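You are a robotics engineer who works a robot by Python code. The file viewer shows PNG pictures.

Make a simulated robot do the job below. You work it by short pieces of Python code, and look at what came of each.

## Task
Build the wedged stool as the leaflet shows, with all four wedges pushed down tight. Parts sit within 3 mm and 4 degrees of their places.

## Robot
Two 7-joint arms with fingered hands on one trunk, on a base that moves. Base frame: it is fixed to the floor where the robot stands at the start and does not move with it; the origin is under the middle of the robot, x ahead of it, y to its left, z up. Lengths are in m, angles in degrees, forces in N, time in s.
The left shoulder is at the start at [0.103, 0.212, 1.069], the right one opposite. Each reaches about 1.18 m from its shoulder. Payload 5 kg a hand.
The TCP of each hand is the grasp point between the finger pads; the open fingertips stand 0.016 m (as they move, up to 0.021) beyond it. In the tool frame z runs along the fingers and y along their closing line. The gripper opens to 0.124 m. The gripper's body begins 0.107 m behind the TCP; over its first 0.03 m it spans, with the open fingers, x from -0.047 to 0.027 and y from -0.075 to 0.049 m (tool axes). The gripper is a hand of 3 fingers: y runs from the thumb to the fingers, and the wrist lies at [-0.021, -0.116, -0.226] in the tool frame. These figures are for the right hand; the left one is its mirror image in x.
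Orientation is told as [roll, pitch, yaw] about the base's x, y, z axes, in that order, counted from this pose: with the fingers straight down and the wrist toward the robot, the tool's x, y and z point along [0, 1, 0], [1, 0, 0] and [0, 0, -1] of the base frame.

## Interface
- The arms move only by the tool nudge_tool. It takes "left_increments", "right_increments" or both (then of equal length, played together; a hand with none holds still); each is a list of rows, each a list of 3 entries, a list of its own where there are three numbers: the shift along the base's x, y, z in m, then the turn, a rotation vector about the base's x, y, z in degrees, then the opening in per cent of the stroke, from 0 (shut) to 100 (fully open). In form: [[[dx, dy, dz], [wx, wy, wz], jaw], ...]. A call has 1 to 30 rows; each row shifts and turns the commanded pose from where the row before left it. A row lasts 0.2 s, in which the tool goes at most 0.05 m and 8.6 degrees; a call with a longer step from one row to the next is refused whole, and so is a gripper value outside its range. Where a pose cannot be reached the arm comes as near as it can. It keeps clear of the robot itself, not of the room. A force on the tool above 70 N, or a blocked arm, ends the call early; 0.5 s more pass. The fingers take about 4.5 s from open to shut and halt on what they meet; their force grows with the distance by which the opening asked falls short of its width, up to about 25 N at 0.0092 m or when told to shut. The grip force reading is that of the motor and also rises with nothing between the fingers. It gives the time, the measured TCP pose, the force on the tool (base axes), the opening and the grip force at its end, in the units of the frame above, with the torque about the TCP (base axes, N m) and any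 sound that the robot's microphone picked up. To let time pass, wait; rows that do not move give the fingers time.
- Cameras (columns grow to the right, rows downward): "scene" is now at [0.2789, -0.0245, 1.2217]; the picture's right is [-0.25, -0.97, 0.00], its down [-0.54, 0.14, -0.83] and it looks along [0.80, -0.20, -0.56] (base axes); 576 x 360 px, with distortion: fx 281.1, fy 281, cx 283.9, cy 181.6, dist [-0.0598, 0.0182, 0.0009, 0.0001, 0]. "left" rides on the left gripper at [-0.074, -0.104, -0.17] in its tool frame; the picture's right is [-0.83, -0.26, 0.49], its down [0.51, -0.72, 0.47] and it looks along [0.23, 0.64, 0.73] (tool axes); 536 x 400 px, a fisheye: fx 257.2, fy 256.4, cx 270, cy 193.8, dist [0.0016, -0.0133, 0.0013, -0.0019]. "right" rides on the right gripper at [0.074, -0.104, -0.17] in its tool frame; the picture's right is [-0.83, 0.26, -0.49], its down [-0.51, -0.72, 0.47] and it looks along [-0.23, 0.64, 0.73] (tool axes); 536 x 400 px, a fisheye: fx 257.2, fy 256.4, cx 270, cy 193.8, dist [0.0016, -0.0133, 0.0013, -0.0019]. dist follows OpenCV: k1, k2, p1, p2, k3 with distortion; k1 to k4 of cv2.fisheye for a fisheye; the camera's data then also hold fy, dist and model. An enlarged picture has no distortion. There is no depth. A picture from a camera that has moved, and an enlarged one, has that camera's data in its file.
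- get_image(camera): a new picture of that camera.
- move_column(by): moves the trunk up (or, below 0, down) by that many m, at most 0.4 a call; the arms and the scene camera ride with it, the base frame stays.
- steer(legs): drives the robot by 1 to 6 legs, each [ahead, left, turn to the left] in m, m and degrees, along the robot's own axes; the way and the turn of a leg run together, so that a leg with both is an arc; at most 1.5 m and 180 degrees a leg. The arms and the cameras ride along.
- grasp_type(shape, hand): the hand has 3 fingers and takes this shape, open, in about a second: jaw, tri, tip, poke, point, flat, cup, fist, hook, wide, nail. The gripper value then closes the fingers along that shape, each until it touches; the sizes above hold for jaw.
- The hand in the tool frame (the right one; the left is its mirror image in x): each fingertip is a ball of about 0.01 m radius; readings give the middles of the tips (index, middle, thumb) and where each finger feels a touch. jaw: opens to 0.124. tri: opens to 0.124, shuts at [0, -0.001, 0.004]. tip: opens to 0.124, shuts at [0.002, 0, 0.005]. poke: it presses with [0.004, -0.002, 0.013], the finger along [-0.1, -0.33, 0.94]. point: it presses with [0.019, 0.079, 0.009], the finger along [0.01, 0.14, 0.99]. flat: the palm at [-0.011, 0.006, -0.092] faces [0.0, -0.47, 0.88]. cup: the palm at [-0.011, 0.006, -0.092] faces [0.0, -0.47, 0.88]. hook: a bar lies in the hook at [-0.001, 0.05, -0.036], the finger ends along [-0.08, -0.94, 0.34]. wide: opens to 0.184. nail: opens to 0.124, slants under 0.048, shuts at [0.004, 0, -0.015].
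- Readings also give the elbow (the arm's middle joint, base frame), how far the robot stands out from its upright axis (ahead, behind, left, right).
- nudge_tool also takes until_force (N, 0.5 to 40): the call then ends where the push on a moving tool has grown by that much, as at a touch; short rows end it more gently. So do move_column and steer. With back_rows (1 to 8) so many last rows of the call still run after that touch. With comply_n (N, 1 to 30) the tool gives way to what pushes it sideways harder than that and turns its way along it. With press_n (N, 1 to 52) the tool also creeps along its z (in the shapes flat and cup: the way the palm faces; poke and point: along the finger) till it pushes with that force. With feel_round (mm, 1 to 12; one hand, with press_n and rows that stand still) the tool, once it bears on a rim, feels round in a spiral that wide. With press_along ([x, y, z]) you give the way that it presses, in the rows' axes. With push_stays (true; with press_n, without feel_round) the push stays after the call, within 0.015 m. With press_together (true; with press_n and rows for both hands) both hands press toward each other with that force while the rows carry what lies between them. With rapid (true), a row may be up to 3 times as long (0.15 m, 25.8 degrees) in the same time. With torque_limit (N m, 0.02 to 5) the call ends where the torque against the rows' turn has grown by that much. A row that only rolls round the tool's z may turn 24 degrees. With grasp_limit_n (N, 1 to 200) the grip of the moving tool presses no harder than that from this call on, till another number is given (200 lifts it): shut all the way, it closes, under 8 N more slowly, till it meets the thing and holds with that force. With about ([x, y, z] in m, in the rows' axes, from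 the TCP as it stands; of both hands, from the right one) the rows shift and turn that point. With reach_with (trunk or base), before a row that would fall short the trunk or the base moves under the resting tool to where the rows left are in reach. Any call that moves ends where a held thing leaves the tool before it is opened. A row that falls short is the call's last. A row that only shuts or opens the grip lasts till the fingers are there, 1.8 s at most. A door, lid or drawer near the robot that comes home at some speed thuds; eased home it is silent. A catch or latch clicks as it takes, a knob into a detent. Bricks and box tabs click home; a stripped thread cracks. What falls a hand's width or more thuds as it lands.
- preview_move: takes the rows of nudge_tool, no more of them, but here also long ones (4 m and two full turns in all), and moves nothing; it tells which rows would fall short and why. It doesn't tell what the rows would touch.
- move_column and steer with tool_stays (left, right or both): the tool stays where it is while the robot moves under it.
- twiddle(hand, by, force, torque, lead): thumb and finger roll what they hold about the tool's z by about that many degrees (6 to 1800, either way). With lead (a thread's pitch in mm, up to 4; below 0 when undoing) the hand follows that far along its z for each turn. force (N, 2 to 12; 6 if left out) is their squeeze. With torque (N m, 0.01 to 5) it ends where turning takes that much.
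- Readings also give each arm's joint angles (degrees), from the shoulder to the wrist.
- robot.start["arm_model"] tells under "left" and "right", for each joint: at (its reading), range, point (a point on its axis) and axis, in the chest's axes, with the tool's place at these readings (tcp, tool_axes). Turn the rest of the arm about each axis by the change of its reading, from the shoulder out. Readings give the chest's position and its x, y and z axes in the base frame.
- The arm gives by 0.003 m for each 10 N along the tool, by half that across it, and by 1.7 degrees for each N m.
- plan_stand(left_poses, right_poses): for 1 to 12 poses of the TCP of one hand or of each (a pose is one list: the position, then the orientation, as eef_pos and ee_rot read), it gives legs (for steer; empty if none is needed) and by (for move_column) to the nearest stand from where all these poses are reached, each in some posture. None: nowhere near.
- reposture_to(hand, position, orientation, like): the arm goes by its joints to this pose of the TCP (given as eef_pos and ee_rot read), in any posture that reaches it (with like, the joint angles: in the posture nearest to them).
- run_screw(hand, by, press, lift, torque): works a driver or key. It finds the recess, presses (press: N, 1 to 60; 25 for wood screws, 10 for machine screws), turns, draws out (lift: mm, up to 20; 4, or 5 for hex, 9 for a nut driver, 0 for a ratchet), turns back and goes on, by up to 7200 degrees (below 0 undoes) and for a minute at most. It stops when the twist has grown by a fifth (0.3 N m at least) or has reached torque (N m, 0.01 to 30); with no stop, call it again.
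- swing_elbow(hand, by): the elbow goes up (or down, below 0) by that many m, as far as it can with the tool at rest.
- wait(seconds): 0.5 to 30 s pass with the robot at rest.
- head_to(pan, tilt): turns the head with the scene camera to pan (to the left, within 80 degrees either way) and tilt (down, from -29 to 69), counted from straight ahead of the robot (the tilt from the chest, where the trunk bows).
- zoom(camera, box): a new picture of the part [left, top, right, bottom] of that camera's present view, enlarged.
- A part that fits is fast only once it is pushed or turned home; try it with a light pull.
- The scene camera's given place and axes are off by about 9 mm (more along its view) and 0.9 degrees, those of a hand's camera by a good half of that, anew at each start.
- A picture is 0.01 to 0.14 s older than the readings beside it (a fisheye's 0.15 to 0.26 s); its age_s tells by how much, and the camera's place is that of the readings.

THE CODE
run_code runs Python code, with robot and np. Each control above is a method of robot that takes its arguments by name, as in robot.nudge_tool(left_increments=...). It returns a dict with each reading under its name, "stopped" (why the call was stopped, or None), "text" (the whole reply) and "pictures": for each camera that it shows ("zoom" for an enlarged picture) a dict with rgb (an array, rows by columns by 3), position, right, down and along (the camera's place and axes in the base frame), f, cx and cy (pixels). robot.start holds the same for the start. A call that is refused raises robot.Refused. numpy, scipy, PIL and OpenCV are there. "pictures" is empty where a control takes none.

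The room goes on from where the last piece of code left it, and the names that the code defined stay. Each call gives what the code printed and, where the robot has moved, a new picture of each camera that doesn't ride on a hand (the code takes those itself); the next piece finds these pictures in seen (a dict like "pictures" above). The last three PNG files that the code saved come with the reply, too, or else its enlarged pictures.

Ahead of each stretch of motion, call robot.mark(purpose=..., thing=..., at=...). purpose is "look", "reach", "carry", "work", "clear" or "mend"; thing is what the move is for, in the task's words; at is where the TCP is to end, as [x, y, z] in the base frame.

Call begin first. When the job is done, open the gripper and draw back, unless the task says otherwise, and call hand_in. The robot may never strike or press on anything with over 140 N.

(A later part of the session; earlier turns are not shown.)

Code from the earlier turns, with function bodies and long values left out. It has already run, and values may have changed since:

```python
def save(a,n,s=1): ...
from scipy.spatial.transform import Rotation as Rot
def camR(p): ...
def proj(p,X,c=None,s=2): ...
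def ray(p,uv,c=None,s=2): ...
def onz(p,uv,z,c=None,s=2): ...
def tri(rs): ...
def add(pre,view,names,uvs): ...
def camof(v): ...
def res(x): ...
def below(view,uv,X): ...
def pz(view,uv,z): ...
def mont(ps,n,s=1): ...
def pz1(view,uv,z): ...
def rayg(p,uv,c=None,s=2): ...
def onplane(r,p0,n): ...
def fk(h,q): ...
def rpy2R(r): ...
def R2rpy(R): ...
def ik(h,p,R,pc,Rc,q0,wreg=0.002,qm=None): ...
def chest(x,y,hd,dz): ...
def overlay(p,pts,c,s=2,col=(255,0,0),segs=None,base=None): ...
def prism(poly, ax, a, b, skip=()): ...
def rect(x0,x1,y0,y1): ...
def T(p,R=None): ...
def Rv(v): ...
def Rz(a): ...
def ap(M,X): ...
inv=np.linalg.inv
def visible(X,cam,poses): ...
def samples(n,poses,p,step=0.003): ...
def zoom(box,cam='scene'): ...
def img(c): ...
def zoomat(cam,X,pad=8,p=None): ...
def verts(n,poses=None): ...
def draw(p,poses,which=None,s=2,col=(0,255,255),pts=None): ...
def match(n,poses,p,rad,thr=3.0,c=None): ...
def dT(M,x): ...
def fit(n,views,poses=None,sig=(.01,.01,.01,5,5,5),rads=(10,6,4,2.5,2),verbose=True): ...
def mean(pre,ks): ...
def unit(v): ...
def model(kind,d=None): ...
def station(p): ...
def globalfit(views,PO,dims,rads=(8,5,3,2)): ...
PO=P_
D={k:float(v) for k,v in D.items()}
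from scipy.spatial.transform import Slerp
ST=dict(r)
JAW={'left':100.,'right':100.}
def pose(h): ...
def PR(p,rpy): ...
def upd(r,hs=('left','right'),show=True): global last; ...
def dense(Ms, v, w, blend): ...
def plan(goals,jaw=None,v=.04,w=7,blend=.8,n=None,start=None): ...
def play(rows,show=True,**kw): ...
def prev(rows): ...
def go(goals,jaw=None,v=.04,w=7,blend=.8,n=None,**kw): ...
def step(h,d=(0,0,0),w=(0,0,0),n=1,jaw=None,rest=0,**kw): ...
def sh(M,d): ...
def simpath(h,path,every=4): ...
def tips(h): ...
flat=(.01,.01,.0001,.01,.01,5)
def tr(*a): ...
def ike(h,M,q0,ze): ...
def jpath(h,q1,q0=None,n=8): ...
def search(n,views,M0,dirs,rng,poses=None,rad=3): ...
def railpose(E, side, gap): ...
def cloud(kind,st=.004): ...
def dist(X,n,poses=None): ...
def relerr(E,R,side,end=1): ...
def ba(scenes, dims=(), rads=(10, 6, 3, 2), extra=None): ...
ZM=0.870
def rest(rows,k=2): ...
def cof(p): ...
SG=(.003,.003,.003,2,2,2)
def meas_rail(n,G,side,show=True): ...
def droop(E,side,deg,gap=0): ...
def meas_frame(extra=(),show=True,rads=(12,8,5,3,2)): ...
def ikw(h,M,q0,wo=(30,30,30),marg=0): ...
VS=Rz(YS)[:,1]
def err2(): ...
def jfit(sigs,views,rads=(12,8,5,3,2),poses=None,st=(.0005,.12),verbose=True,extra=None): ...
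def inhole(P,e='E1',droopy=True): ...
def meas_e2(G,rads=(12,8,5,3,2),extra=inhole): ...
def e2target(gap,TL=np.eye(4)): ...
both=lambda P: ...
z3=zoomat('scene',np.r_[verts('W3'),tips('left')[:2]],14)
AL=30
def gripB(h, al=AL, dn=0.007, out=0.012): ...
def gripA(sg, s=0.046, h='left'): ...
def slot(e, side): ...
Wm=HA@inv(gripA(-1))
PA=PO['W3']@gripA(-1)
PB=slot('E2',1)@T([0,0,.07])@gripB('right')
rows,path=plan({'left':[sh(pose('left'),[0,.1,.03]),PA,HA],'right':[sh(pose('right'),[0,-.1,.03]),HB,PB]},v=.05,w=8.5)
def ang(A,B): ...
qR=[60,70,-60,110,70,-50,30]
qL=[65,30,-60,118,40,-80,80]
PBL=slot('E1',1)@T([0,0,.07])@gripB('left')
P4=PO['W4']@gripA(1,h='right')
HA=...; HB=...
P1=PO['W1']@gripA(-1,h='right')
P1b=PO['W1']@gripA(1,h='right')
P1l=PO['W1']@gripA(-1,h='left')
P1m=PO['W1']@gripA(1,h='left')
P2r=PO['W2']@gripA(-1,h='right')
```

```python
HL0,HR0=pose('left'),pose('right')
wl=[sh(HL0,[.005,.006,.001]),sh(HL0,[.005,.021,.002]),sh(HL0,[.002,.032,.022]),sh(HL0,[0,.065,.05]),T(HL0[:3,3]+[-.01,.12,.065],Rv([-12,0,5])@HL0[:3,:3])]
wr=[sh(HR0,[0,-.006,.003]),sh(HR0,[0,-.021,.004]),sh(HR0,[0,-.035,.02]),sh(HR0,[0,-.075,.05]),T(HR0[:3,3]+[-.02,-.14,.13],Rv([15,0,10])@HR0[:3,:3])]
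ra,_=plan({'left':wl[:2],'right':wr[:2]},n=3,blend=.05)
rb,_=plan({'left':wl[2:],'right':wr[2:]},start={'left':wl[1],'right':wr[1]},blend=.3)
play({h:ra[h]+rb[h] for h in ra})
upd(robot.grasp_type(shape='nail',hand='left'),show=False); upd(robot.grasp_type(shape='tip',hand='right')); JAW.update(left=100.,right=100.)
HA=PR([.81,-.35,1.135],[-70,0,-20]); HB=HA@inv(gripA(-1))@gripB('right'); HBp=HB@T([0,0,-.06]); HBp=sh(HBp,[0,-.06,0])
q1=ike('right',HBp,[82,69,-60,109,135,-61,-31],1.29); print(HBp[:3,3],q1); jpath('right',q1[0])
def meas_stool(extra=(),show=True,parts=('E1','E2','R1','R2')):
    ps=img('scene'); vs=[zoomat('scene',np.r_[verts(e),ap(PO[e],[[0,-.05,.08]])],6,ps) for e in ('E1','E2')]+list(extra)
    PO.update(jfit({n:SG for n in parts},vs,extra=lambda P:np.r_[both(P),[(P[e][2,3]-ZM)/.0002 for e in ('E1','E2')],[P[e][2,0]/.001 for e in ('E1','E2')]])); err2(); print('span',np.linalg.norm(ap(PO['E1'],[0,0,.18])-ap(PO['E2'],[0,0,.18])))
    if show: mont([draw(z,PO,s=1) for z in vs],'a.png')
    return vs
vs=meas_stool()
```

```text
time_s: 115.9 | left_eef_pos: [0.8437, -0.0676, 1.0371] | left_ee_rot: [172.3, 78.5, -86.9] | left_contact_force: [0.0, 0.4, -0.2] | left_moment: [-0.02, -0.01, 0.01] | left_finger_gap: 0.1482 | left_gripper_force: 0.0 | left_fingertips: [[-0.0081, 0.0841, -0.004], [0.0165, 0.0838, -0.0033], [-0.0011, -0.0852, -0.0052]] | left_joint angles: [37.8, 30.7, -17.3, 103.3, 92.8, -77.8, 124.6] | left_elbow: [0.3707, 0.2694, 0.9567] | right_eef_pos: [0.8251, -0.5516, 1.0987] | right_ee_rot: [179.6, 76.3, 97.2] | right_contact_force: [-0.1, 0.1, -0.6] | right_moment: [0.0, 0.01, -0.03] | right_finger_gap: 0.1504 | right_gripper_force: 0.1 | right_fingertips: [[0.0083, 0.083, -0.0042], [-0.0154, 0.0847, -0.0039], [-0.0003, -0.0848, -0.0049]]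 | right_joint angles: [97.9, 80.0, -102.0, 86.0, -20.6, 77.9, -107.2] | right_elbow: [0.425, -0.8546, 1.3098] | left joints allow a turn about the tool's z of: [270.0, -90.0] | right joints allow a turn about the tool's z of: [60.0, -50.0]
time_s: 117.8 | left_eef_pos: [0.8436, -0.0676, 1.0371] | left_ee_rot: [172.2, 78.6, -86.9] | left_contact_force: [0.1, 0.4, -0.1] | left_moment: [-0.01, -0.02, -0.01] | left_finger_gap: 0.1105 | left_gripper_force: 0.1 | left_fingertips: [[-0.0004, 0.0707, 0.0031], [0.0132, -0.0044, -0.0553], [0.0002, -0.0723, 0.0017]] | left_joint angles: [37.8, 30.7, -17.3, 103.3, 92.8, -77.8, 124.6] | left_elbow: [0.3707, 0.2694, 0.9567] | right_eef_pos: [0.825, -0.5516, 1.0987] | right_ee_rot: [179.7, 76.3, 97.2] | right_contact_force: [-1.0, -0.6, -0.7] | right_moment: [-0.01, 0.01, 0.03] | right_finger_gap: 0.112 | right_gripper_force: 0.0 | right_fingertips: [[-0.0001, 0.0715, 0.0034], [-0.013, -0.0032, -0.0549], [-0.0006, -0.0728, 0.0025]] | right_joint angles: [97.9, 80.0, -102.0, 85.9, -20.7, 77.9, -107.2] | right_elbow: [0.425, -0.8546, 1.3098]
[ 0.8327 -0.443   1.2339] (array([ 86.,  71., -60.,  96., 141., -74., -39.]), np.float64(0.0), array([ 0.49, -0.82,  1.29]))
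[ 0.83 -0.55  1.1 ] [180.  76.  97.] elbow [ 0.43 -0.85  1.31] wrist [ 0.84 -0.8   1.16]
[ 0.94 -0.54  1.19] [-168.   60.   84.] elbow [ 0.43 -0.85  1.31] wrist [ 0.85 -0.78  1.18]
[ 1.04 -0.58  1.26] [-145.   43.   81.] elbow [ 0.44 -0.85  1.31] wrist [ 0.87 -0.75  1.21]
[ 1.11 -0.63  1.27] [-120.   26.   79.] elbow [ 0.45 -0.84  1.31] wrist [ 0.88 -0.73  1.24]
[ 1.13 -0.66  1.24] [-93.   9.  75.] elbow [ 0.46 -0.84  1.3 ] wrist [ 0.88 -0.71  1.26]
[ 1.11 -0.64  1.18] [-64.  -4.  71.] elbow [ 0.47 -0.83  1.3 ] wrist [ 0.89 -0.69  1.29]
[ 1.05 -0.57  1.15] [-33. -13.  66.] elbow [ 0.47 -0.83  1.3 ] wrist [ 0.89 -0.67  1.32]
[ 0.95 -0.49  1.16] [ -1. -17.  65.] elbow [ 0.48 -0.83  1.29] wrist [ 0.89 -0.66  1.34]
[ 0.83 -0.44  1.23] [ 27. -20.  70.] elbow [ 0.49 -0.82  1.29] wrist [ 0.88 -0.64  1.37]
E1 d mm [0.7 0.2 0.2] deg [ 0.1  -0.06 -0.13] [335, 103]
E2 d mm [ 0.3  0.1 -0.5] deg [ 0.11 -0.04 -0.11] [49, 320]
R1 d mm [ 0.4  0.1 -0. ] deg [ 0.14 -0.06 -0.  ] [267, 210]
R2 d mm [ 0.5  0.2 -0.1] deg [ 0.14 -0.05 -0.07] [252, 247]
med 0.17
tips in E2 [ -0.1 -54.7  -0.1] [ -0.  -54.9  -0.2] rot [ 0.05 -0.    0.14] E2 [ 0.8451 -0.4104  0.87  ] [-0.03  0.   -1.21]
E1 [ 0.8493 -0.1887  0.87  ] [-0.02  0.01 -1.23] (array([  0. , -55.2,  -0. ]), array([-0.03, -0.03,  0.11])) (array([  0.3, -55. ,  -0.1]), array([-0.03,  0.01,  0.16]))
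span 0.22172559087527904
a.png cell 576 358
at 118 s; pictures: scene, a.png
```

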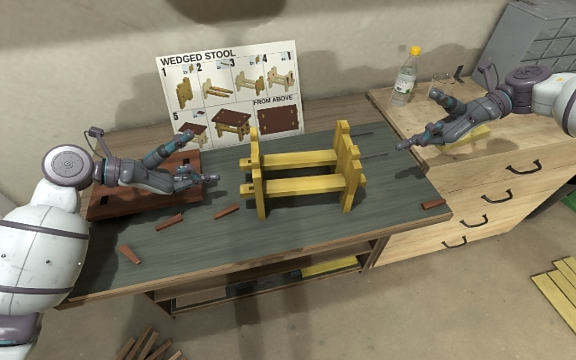

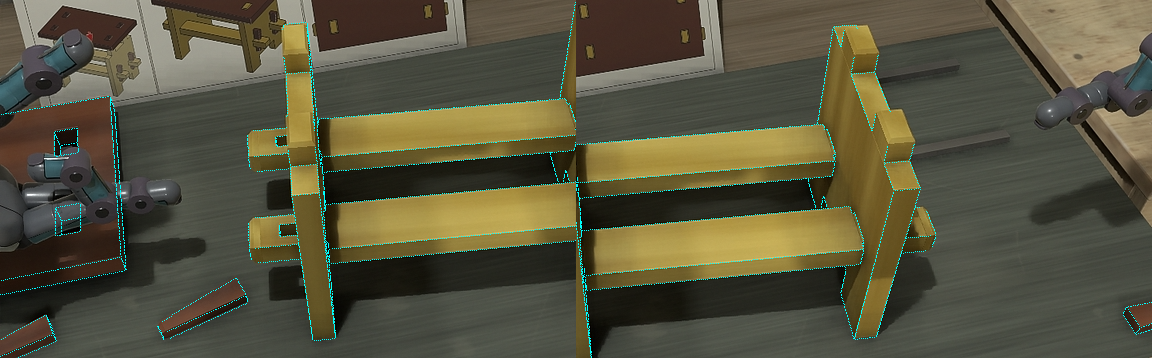

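```python
qRc=np.array(ST['right_joint angles'])
for rpy,P_ in (([-90,0,-45],[.80,-.36,1.13]),([-90,0,-35],[.80,-.38,1.13]),([-90,-25,-45],[.80,-.38,1.13]),([-90,25,-45],[.80,-.36,1.13]),([-110,20,-30],[.80,-.38,1.14]),([-90,45,-45],[.80,-.36,1.14])):
    HA=PR(P_,rpy); HB=HA@inv(gripA(-1))@gripB('right')
    print(rpy,ang(PA,HA),ang(HB,PB),ang(pose('right'),HB),R2rpy(HB[:3,:3]).round(0),ike('left',HA,[68,32,-66,104,131,-27,19],1.08),ike('right',HB,[90,65,-70,110,-70,70,-160],1.31))
    prev(plan({'right':[HB@T([0,0,-.05]),HB,PB],'left':[sh(PA,[0,0,.02]),HA]},v=.1,w=12)[0])
```

```text
[-90, 0, -45] 110 46 130 [26.  0. 45.] (array([ 70.,  22., -66.,  88., 141., -48.,   9.]), np.float64(0.0), array([0.58, 0.2 , 1.08])) (array([  89.,   70.,  -65.,  113.,  -71.,   61., -172.]), np.float64(0.0), array([ 0.5 , -0.82,  1.29]))
preview: every row is in reach
left fingertips at the last pose, as now bent (base frame): [[0.847, -0.413, 1.129], [0.836, -0.318, 1.116], [0.747, -0.311, 1.129]]
right fingertips at the last pose, as now bent (base frame): [[0.961, -0.437, 1.024], [0.885, -0.476, 1.069], [0.818, -0.435, 1.025]]
[-90, 0, -35] 105 56 135 [26.  0. 55.] (array([ 70.,  24., -69.,  95., 138., -32.,  12.]), np.float64(0.0), array([0.57, 0.22, 1.08])) (array([  55.,   40.,   -7.,  110.,  -90.,  104., -172.]), np.float64(2.02), array([ 0.55, -0.68,  1.07]))
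preview: right hand would fall short: row 15 (row 15: joint 7 at its end (1 is at the shoulder); short by 0.046 m and 5.0 degrees; another posture of the arm reaches the last pose; with reach_with the robot looks for a place from which the rows are in reach)
left fingertips at the last pose, as now bent (base frame): [[0.855, -0.423, 1.13], [0.828, -0.332, 1.117], [0.739, -0.34, 1.13]]
right fingertips at the last pose, as now bent (base frame): [[0.962, -0.437, 1.024], [0.886, -0.476, 1.069], [0.819, -0.434, 1.026]]
[-90, -25, -45] 124 54 148 [ 1.  0. 45.] (array([ 71.,  17., -70.,  80., 164., -51., -31.]), np.float64(0.0), array([0.59, 0.17, 1.08])) (array([  94.,   71.,  -67.,  126.,  -96.,   66., -163.]), np.float64(0.0), array([ 0.49, -0.82,  1.31]))
preview: every row is in reach
left fingertips at the last pose, as now bent (base frame): [[0.842, -0.428, 1.16], [0.84, -0.342, 1.117], [0.751, -0.335, 1.1]]
right fingertips at the last pose, as now bent (base frame): [[0.962, -0.436, 1.024], [0.885, -0.475, 1.069], [0.819, -0.434, 1.026]]
[-90, 25, -45] 99 50 113 [51.  0. 45.] (array([ 70.,  20., -60.,  90., 118., -57.,  47.]), np.float64(0.0), array([0.58, 0.2 , 1.08])) (array([  57.,   58.,  -28.,  100.,  -62.,   76., -172.]), np.float64(0.02), array([ 0.5 , -0.77,  1.15]))
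preview: every row is in reach
left fingertips at the last pose, as now bent (base frame): [[0.843, -0.408, 1.1], [0.833, -0.315, 1.12], [0.752, -0.315, 1.16]]
right fingertips at the last pose, as now bent (base frame): [[0.962, -0.436, 1.024], [0.885, -0.475, 1.069], [0.819, -0.434, 1.025]]
[-110, 20, -30] 111 70 118 [47. 19. 67.] (array([ 69.,  28., -74., 102., 146., -16.,  30.]), np.float64(0.0), array([0.55, 0.25, 1.08])) (array([  73.,   43.,  -34.,   87.,  -70.,  110., -172.]), np.float64(0.02), array([ 0.61, -0.68,  1.16]))
preview: every row is in reach
left fingertips at the last pose, as now bent (base frame): [[0.855, -0.417, 1.117], [0.81, -0.332, 1.112], [0.739, -0.348, 1.165]]
right fingertips at the last pose, as now bent (base frame): [[0.962, -0.436, 1.024], [0.886, -0.475, 1.069], [0.819, -0.434, 1.025]]
[-90, 45, -45] 93 61 102 [71. -0. 45.] (array([ 71.,  17., -54.,  89., 107., -72.,  71.]), np.float64(0.0), array([0.59, 0.17, 1.08])) (array([  53.,   54.,  -26.,   92.,  -48.,   78., -172.]), np.float64(0.02), array([ 0.5 , -0.76,  1.12]))
preview: every row is in reach
left fingertips at the last pose, as now bent (base frame): [[0.832, -0.398, 1.09], [0.83, -0.312, 1.133], [0.762, -0.325, 1.191]]
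right fingertips at the last pose, as now bent (base frame): [[0.962, -0.437, 1.024], [0.885, -0.476, 1.069], [0.819, -0.435, 1.026]]
at 121 s; pictures: scene
```

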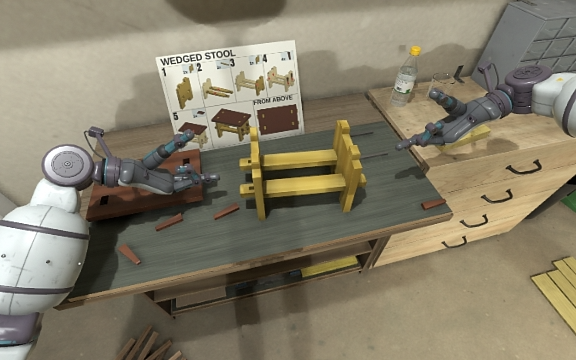

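```python
HA=PR([.82,-.36,1.15],[-90,0,-65]); HB=HA@inv(gripA(-1))@gripB('right'); HBp=sh(HB@T([0,0,-.04]),[-.01,-.07,-.01])
PA=PO['W3']@gripA(-1)
robot.mark(purpose='reach',thing='first wedge',at=[float(x) for x in PA[:3,3]])
PAp=sh(PA,[0,0,.03]); mid=T([.79,-.03,1.0],Slerp([0,1],Rot.from_matrix([pose('left')[:3,:3],PA[:3,:3]]))(.85).as_matrix())
rows,path=plan({'left':[mid,sh(PAp,[-.005,.015,.04]),PAp],'right':HBp},jaw={'left':21,'right':26}); prev(rows)
def hull(h):
    s=1 if h=='right' else -1
    return np.array([[0,0,0,.012],[0,.04,-.03,.025],[0,-.04,-.03,.022],[-.01*s,.04,-.09,.035],[0,-.045,-.09,.028],[-.012*s,-.02,-.13,.04],[-.02*s,-.07,-.17,.04],[-.021*s,-.116,-.226,.06],[.074*s,-.104,-.17,.022],[.04*s,-.09,-.17,.015]])
def handclear(h,path,parts=('E1','E2','R1','R2','S')):
    Hh=hull(h); return np.round([min(dist(ap(M,b[None,:3]),n)-b[3] for b in Hh for n in parts) for M in path],3)
print(handclear('left',path['left']),handclear('right',path['right']))
```

```text
preview: every row is in reach
left fingertips at the last pose, as now bent (base frame): [[0.856, -0.049, 0.89], [0.783, -0.071, 0.949], [0.728, -0.113, 0.892]]
right fingertips at the last pose, as now bent (base frame): [[0.896, -0.417, 1.222], [0.843, -0.483, 1.269], [0.767, -0.478, 1.223]]
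[0.049 0.049 0.052 0.056 0.061 0.067 0.07  0.072 0.074 0.077 0.079 0.082 0.085 0.088 0.09  0.093 0.094 0.079 0.059 0.037 0.02  0.014] [0.127 0.127 0.124 0.121 0.117 0.113 0.109 0.107 0.105 0.104 0.105 0.107 0.111 0.115 0.121 0.127 0.135 0.142 0.147 0.152 0.156 0.158]
at 121 s; pictures: scene
```

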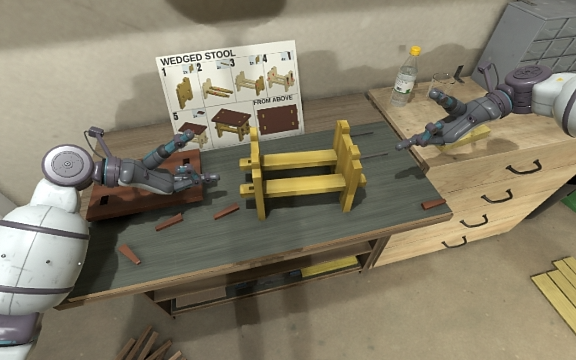

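```python
def tiltA(a): return T([0,0,-.012])@T([0,0,0],Rv([0,a,0]))@T([0,0,.012])
PA=PO['W3']@gripA(-1)@tiltA(-8); print(R2rpy(PA[:3,:3]))
PAp=sh(PA,[0,0,.03])
rows,path=plan({'left':[mid,sh(PAp,[-.005,.015,.04]),PAp],'right':HBp},jaw={'left':21,'right':26})
cl=handclear('left',path['left']+[PA]); print(cl)
if cl.min()>.015:
    play(rest(rows,3))
    zl=zoomat('left',np.r_[verts('W3'),tips('left')[[0,2]]],25); zs_=zoomat('scene',np.r_[verts('W3'),tips('left')],14)
    PO.update(jfit({'W3':flat},[zl,zs_]))
    save(draw(zl,PO,['W3'],pts=tips('left')),'a.png');save(draw(zs_,PO,['W3'],pts=tips('left')),'b.png');save(draw(zoomat('right',tips('right')[[0,2]],50),{},pts=tips('right')),'c.png')
```

```text
[-8.0001  0.0001 26.6117]
[0.049 0.049 0.052 0.056 0.061 0.068 0.071 0.073 0.075 0.078 0.08  0.083 0.086 0.089 0.091 0.094 0.088 0.064 0.038 0.019 0.013 0.005]
at 121 s; pictures: none, as the robot has not moved
```

```python
for b in hull('left'): print(b,[(n,round(dist(ap(PA,b[None,:3]),n)-b[3],3)) for n in ('E1','R2','S')])
```

```text
[0.    0.    0.    0.012] [('E1', np.float64(0.085)), ('R2', np.float64(0.086)), ('S', np.float64(0.058))]
[ 0.     0.04  -0.03   0.025] [('E1', np.float64(0.094)), ('R2', np.float64(0.07)), ('S', np.float64(0.005))]
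[ 0.    -0.04  -0.03   0.022] [('E1', np.float64(0.06)), ('R2', np.float64(0.054)), ('S', np.float64(0.084))]
[ 0.01   0.04  -0.09   0.035] [('E1', np.float64(0.1)), ('R2', np.float64(0.062)), ('S', np.float64(0.022))]
[ 0.    -0.045 -0.09   0.028] [('E1', np.float64(0.06)), ('R2', np.float64(0.039)), ('S', np.float64(0.094))]
[ 0.012 -0.02  -0.13   0.04 ] [('E1', np.float64(0.073)), ('R2', np.float64(0.049)), ('S', np.float64(0.084))]
[ 0.02 -0.07 -0.17  0.04] [('E1', np.float64(0.076)), ('R2', np.float64(0.087)), ('S', np.float64(0.148))]
[ 0.021 -0.116 -0.226  0.06 ] [('E1', np.float64(0.08)), ('R2', np.float64(0.126)), ('S', np.float64(0.2))]
[-0.074 -0.104 -0.17   0.022] [('E1', np.float64(0.019)), ('R2', np.float64(0.084)), ('S', np.float64(0.21))]
[-0.04  -0.09  -0.17   0.015] [('E1', np.float64(0.045)), ('R2', np.float64(0.091)), ('S', np.float64(0.195))]
at 121 s; pictures: none, as the robot has not moved
```

```python
PA=PO['W3']@gripA(-1,.042)@T([0,0,0],Rz(3))@tiltA(-5); print(R2rpy(PA[:3,:3]))
PAp=sh(PA,[0,0,.035])
rows,path=plan({'left':[mid,sh(PAp,[-.005,.01,.04]),PAp],'right':HBp},jaw={'left':21,'right':26})
cl=handclear('left',path['left']+[PA]); print(cl)
play(rest(rows,3))
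zl=zoomat('left',np.r_[verts('W3'),tips('left')[[0,2]]],35); zs_=zoomat('scene',np.r_[verts('W3'),tips('left')],14)
PO.update(jfit({'W3':flat},[zl,zs_]))
save(draw(zl,PO,['W3'],pts=tips('left')),'a.png');save(draw(zs_,PO,['W3'],pts=tips('left')),'b.png');save(draw(zoomat('right',tips('right')[[0,2]],50),{},pts=tips('right')),'c.png')
```

```text
[-5.0001  0.0001 23.6117]
[0.049 0.049 0.052 0.056 0.061 0.067 0.07  0.072 0.074 0.077 0.079 0.082 0.085 0.087 0.09  0.093 0.095 0.082 0.063 0.043 0.027 0.019 0.009]
time_s: 128.3 | left_eef_pos: [0.7948, -0.0844, 0.8968] | left_ee_rot: [-5.1, 0.6, 23.9] | left_contact_force: [0.5, 0.4, 0.4] | left_mean force: [0.02, 0.07, 0.34] | left_moment: [0.01, 0.03, -0.01] | left_finger_gap: 0.0269 | left_gripper_force: 0.1 | left_fingertips: [[-0.0046, 0.0223, -0.0146], [0.0132, -0.0044, -0.0562], [-0.0037, -0.0238, -0.0154]] | left_joint angles: [61.8, 35.8, -68.6, 120.5, 19.0, -95.8, 88.4] | left_elbow: [0.4882, 0.3033, 1.0584] | right_eef_pos: [0.8333, -0.4484, 1.2233] | right_ee_rot: [25.8, 0.2, 24.9] | right_contact_force: [0.5, 0.3, -0.6] | right_mean force: [-0.03, 0.44, 0.08] | right_moment: [0.02, -0.01, 0.0] | right_finger_gap: 0.0287 | right_gripper_force: 0.0 | right_fingertips: [[0.0022, 0.0246, 0.0057], [-0.0132, -0.0039, -0.0572], [-0.0009, -0.0265, 0.0036]] | right_joint angles: [111.5, 81.0, -85.2, 114.3, -72.7, 56.5, -158.9] | right_elbow: [0.4197, -0.8549, 1.3471] | left joints allow a turn about the tool's z of: [260.0, -70.0] | right joints allow a turn about the tool's z of: [340.0, -10.0]
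W3 d mm [0.9 0.3 0. ] deg [-0.    0.    0.05] [64, 51]
med 0.19
at 128 s; pictures: scene, a.png, b.png, c.png
```

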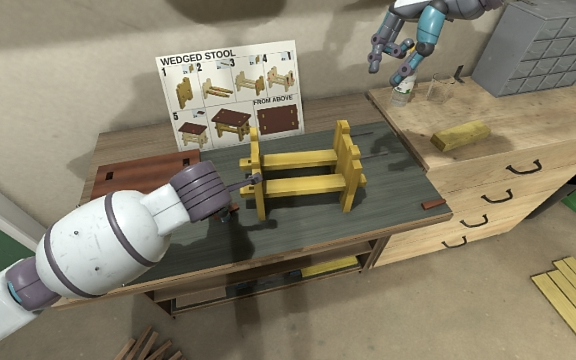

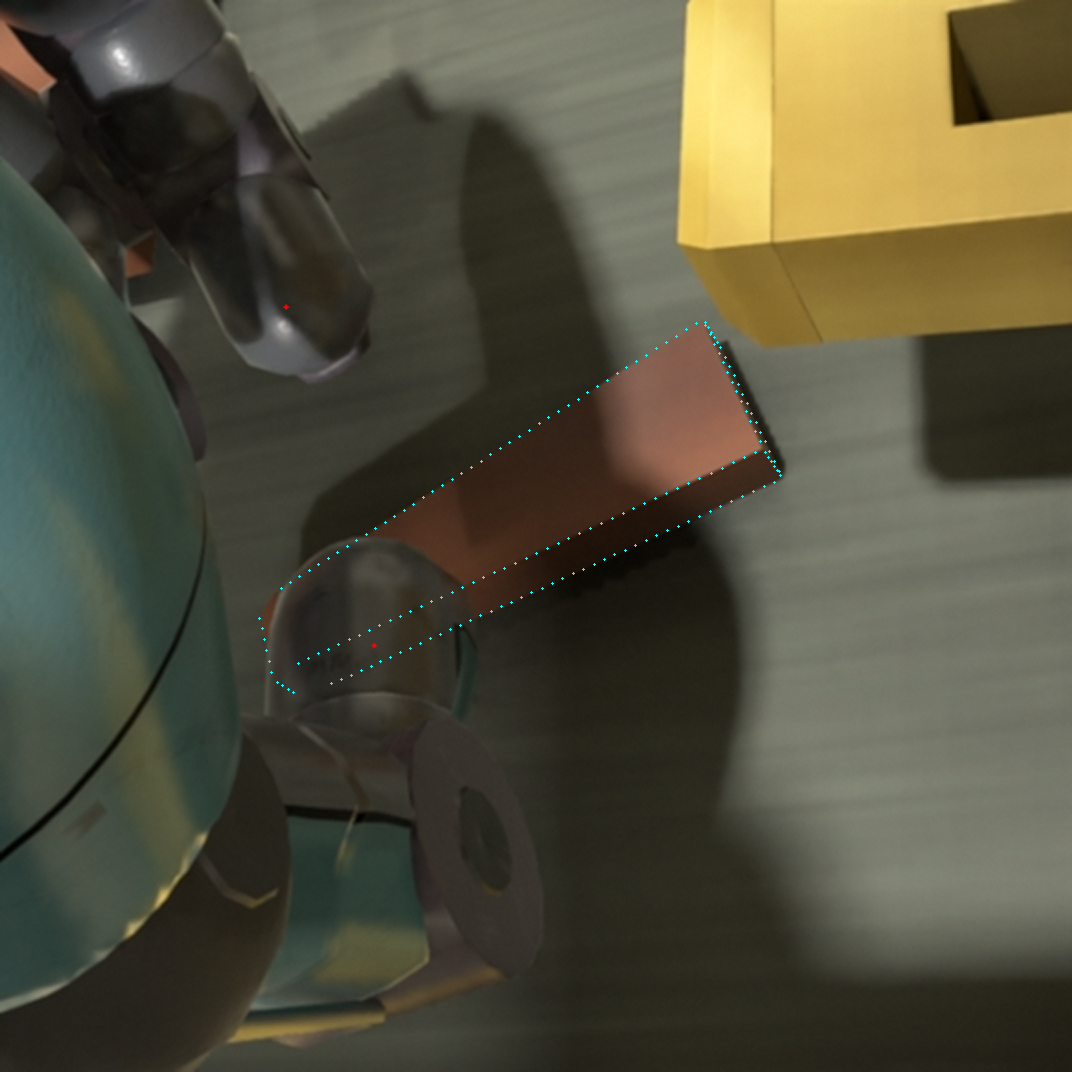

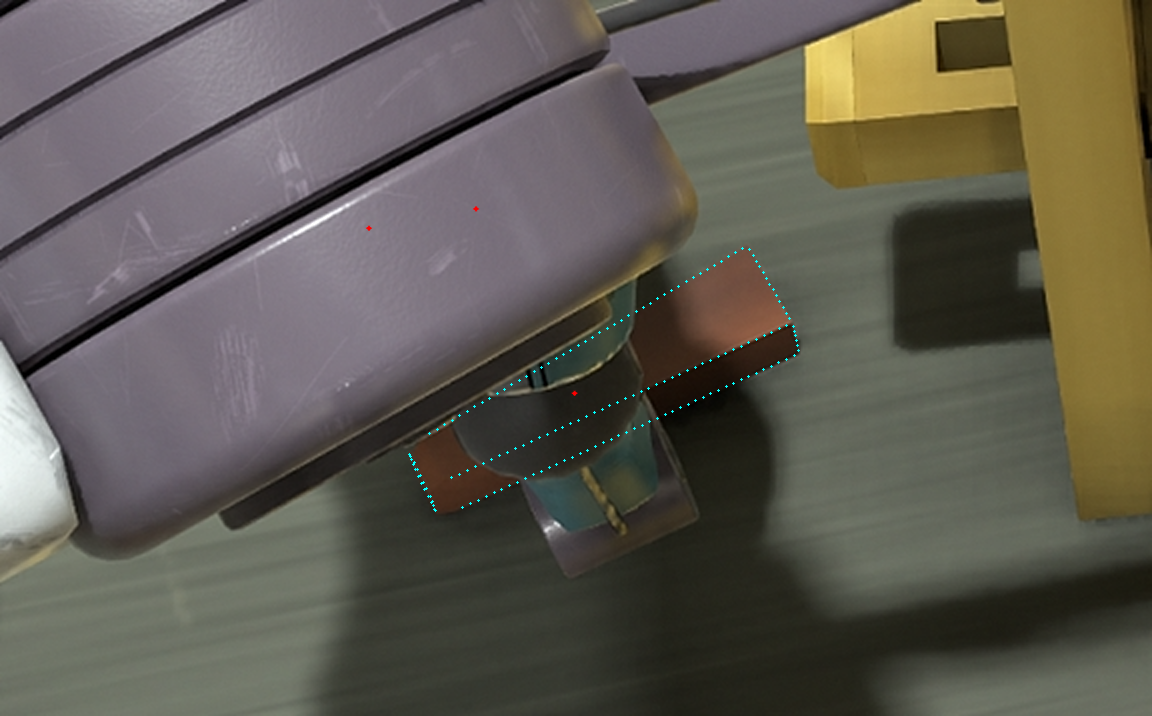

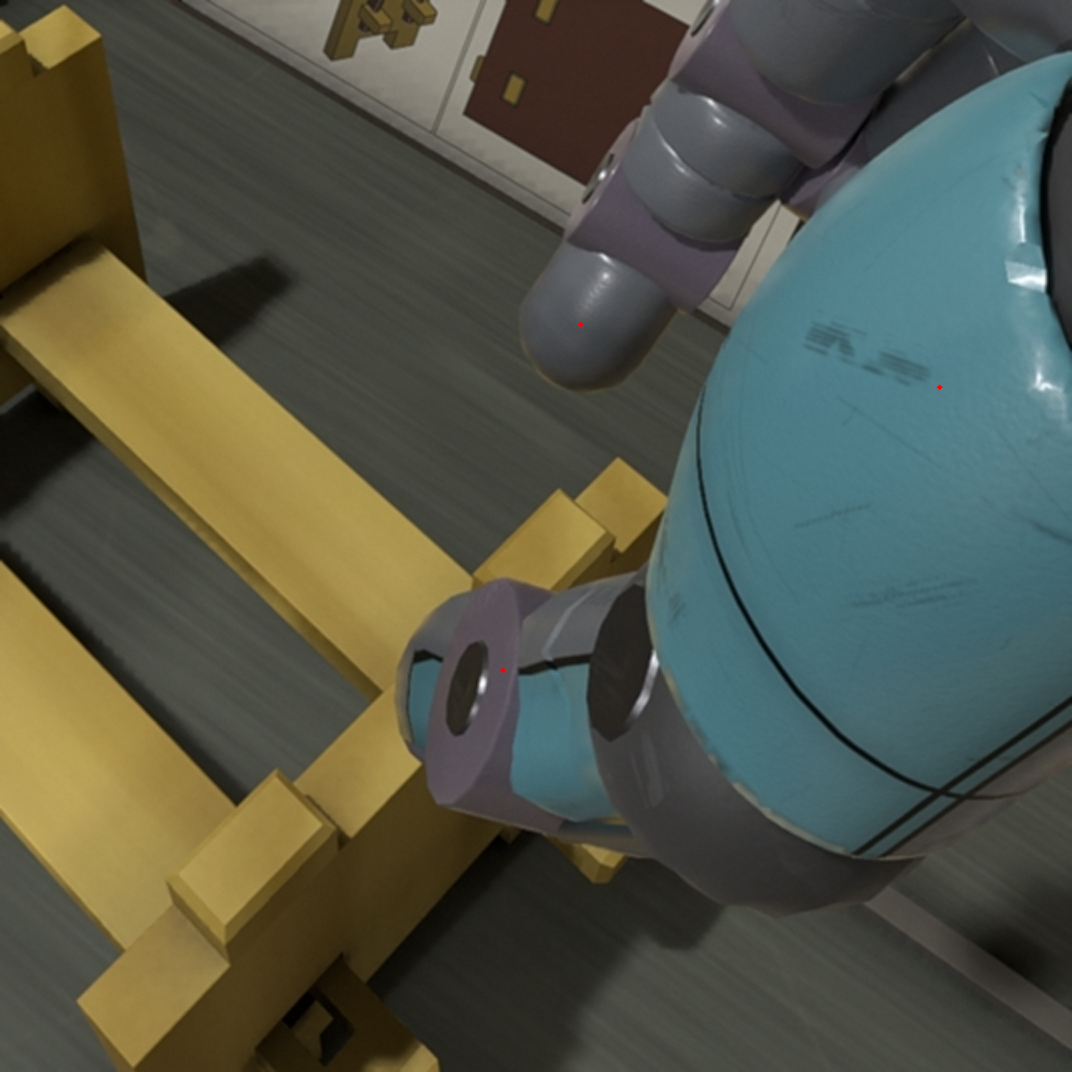

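```python
def pickw(h,w,sg,s=.042):
    H=pose(h); m=tips(h)[[0,2]].mean(0); wd=D['w0']+(D['w1']-D['w0'])*s/D['wl']; c=ap(PO[w],[0,wd/2,-s]); c[2]=ZM+.0145
    go({h:sh(H,c-m)},v=.02,show=False)
    step(h,n=4,press_n=3,press_along=[0,0,-1])
    step(h,n=2,jaw=0,press_n=3,press_along=[0,0,-1],grasp_limit_n=5)
    G=inv(pose(h))@PO[w]
    r=step(h,[0,0,.024],n=3,rest=2)
    return G
def measw(h,w,G,cams,sig=(.003,.003,.003,8,8,8),rads=(20,14,8,5,3,2),name='a.png',pad=None):
    if G is not None: PO[w]=pose(h)@G
    vs=[zoomat(c,verts(w),pad or (9 if c=='scene' else 22)) for c in cams]
    PO.update(jfit({w:sig},vs,rads=rads))
    mont([draw(z,PO,[w],s=1,pts=np.r_[tips('left')[[0,2]],tips('right')[[0,2]]]) for z in vs],name,1 if len(vs)>2 else 1.3)
    G=inv(pose(h))@PO[w]; print(G[:3]); return G,vs
GW=pickw('left','W3',-1)
GW,vs=measw('left','W3',GW,['left','scene'])
```

```text
time_s: 130.6 | left_eef_pos: [0.797, -0.0849, 0.8643] | left_ee_rot: [-5.1, 0.6, 23.8] | left_contact_force: [0.8, -0.8, 0.3] | left_mean force: [0.05, -0.3, -0.18] | left_moment: [-0.01, 0.03, 0.04] | left_finger_gap: 0.0269 | left_gripper_force: 0.1 | left_fingertips: [[-0.0046, 0.0223, -0.0146], [0.0132, -0.0044, -0.0562], [-0.0037, -0.0238, -0.0154]] | left_joint angles: [60.5, 35.8, -70.2, 118.3, 16.9, -92.9, 89.2] | left_elbow: [0.4796, 0.2992, 1.0512] | left joints allow a turn about the tool's z of: [260.0, -30.0]
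time_s: 132.7 | left_eef_pos: [0.7971, -0.0842, 0.8649] | left_ee_rot: [-5.2, 0.6, 23.9] | left_contact_force: [0.4, 0.5, 2.3] | left_mean force: [0.42, 0.65, 3.31] | left_moment: [-0.04, -0.02, 0.04] | left_finger_gap: 0.0089 | left_gripper_force: 5.0 | left_fingertips: [[-0.0059, 0.0126, -0.0156], [0.0141, -0.0044, -0.0681], [-0.0032, -0.0182, -0.0172]] | left_touch: [[-0.0064, 0.0049, -0.0152], -, [-0.0027, -0.0086, -0.0148]] | left_joint angles: [60.3, 35.8, -70.2, 118.2, 16.8, -92.7, 89.2] | left_elbow: [0.476, 0.3019, 1.052] | left joints allow a turn about the tool's z of: [260.0, -30.0]
time_s: 133.8 | left_eef_pos: [0.7966, -0.0852, 0.8887] | left_ee_rot: [-5.1, 0.6, 23.9] | left_contact_force: [0.7, 0.2, -0.1] | left_mean force: [-0.15, -0.31, 0.36] | left_moment: [0.01, -0.03, 0.01] | left_finger_gap: 0.0085 | left_gripper_force: 5.0 | left_fingertips: [[-0.0059, 0.0126, -0.0156], [0.0141, -0.0044, -0.0681], [-0.0033, -0.0184, -0.0166]] | left_touch: [[-0.0054, 0.0042, -0.0125], -, [-0.0027, -0.0097, -0.0144]] | left_joint angles: [61.4, 35.6, -68.7, 119.8, 18.4, -95.1, 88.4] | left_elbow: [0.4849, 0.2978, 1.055] | left joints allow a turn about the tool's z of: [260.0, -70.0]
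W3 d mm [-4.2 -1.7 -0.1] deg [ 0.78 -2.09 -2.33] [46, 28]
med 0.13
a.png cell 576 536
[[ 0.0874 -0.0677 -0.9939 -0.046 ]
 [ 0.0493  0.9968 -0.0635 -0.0136]
 [ 0.995  -0.0434  0.0904 -0.0057]]
at 134 s; pictures: scene, a.png
```

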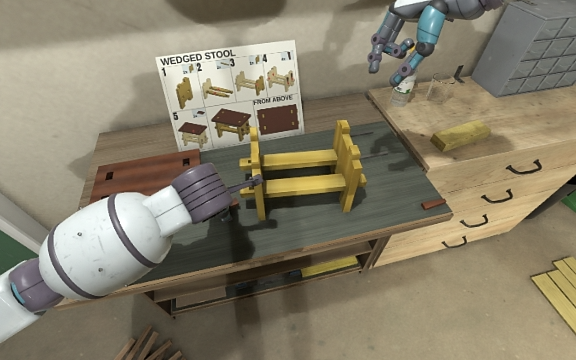

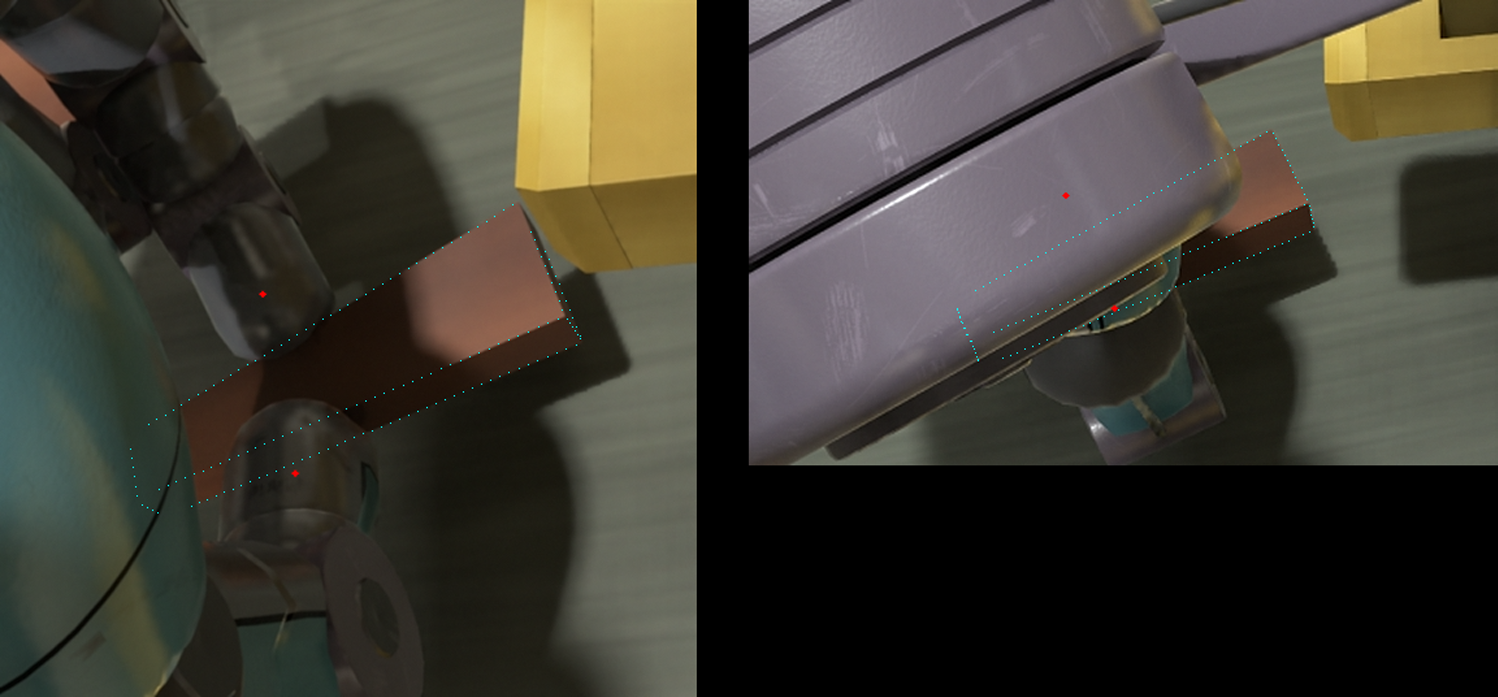

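```python
def slerp(A,B,s): return Slerp([0,1],Rot.from_matrix([A[:3,:3],B[:3,:3]]))(s).as_matrix()
Wh=T([.815,-.355,1.185],Rz(205)); HA=Wh@inv(GW); H0=pose('left')
way=[T(H0[:3,3]+[0,.015,.10],slerp(H0,HA,.15)),T([.80,-.14,1.13],slerp(H0,HA,.55)),HA]
rows,path=plan({'left':way}); t=prev(rows); cl=handclear('left',path['left']); print(cl)
robot.mark(purpose='carry',thing='first wedge',at=[float(x) for x in HA[:3,3]])
if cl.min()>.015 and 'every row' in t:
    play(rest(rows,3))
    GW,vs=measw('left','W3',GW,['left','scene','right'])
```

```text
preview: every row is in reach
left fingertips at the last pose, as now bent (base frame): [[0.828, -0.374, 1.142], [0.869, -0.338, 1.119], [0.817, -0.346, 1.141]]
[0.013 0.019 0.036 0.057 0.067 0.072 0.071 0.061 0.056 0.058 0.063 0.057 0.053 0.048 0.046 0.051 0.044 0.03  0.023 0.015]
at 134 s; pictures: scene
```

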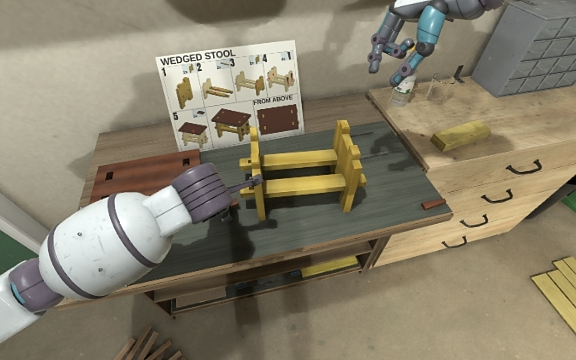

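```python
Wh=T([.815,-.355,1.19],Rz(205)@Rv([0,8,0])); HA=Wh@inv(GW)
way=[T(H0[:3,3]+[0,.015,.10],slerp(H0,HA,.15)),T([.80,-.14,1.13],slerp(H0,HA,.55)),HA]
rows,path=plan({'left':way}); t=prev(rows); cl=handclear('left',path['left']); print(cl)
if cl[2:].min()>.02 and 'every row' in t:
    play(rest(rows,3))
    GW,vs=measw('left','W3',GW,['left','scene','right'])
```

```text
preview: every row is in reach
left fingertips at the last pose, as now bent (base frame): [[0.834, -0.371, 1.148], [0.877, -0.335, 1.133], [0.823, -0.343, 1.147]]
[0.013 0.018 0.035 0.056 0.066 0.072 0.072 0.062 0.056 0.057 0.064 0.061 0.057 0.06  0.058 0.069 0.063 0.057 0.054 0.051]
time_s: 138.5 | left_eef_pos: [0.8145, -0.3653, 1.1423] | left_ee_rot: [-87.0, 4.0, -67.0] | left_contact_force: [-0.4, -0.5, 1.0] | left_mean force: [0.14, -0.25, 0.01] | left_moment: [-0.01, 0.0, 0.02] | left_finger_gap: 0.0085 | left_gripper_force: 4.7 | left_fingertips: [[-0.0059, 0.0126, -0.0156], [0.0141, -0.0044, -0.0681], [-0.0027, -0.0183, -0.017]] | left_touch: [[-0.0055, 0.0039, -0.0129], -, [-0.0035, -0.01, -0.0144]] | left_joint angles: [67.7, 1.9, -43.7, 66.1, 119.7, -88.2, 16.1] | left_elbow: [0.6022, 0.0536, 1.0576] | left joints allow a turn about the tool's z of: [70.0, -110.0]
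W3 d mm [-0.1 -2.3 -1.1] deg [-0.29  0.54  0.3 ] [60, 81, 59]
med 0.23
a.png cell 576 536
[[ 0.0765 -0.0679 -0.9948 -0.0451]
 [ 0.0539  0.9965 -0.0638 -0.0114]
 [ 0.9956 -0.0488  0.0799 -0.0047]]
at 139 s; pictures: scene, a.png
```

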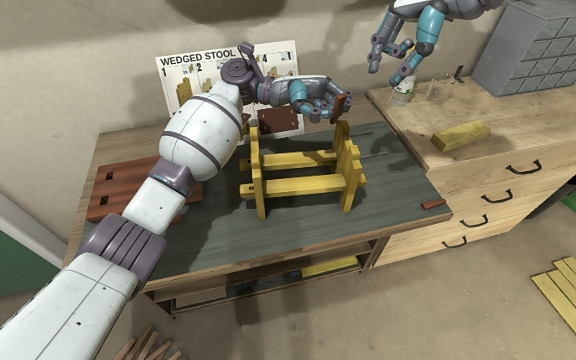

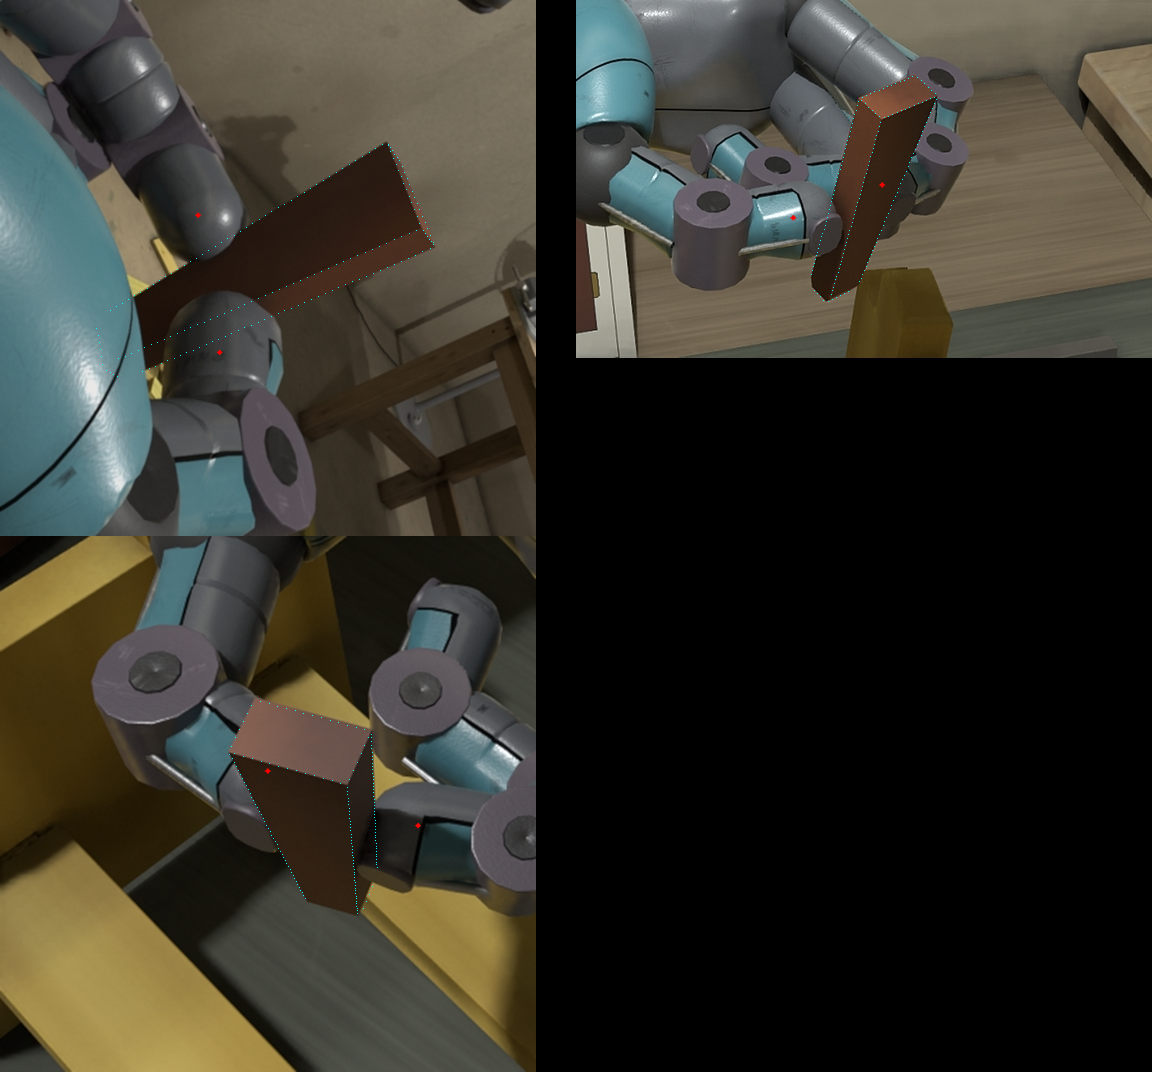

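```python
def tipsin(h,w): return (ap(inv(PO[w]),tips(h)[[0,2]])*1000).round(1)
HB=PO['W3']@gripB('right',dn=.008,out=.0112)@T([0,.0007,0])
rows,path=plan({'right':[HB@T([0,0,-.03]),HB]},v=.025,jaw={'right':22}); t=prev(rows)
robot.mark(purpose='reach',thing='first wedge',at=[float(x) for x in HB[:3,3]])
if 'every row' in t:
    play(rest(rows,3))
    GW,vs=measw('left','W3',GW,['left','scene'],sig=(.001,.001,.001,1,1,1),rads=(8,5,3,2),pad=20)
    print(tipsin('right','W3'))
```

```text
preview: every row is in reach
right fingertips at the last pose, as now bent (base frame): [[0.841, -0.354, 1.184], [0.828, -0.409, 1.227], [0.795, -0.379, 1.178]]
time_s: 140.4 | right_eef_pos: [0.8194, -0.3686, 1.1844] | right_ee_rot: [29.8, -7.6, 25.9] | right_contact_force: [-0.2, 0.0, -0.3] | right_mean force: [0.15, 0.15, 0.14] | right_moment: [-0.01, 0.0, 0.0] | right_finger_gap: 0.025 | right_gripper_force: 0.0 | right_fingertips: [[0.0019, 0.0243, 0.0057], [-0.0132, -0.0039, -0.0572], [0.0004, -0.0241, 0.0041]] | right_joint angles: [104.8, 79.8, -86.2, 121.7, -79.4, 40.1, -153.8] | right_elbow: [0.429, -0.8517, 1.3329] | right joints allow a turn about the tool's z of: [350.0, -10.0]
W3 d mm [-0.3  1.  -0.2] deg [-1.23 -0.22 -1.04] [49, 80]
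med 0.28
a.png cell 576 536
[[ 0.0719 -0.0898 -0.9934 -0.0448]
 [ 0.0383  0.9955 -0.0872 -0.0124]
 [ 0.9967 -0.0317  0.075  -0.0048]]
[[-24.1   9.   -7.7]
 [ 24.2  12.2  -7.4]]
at 140 s; pictures: scene, a.png
```

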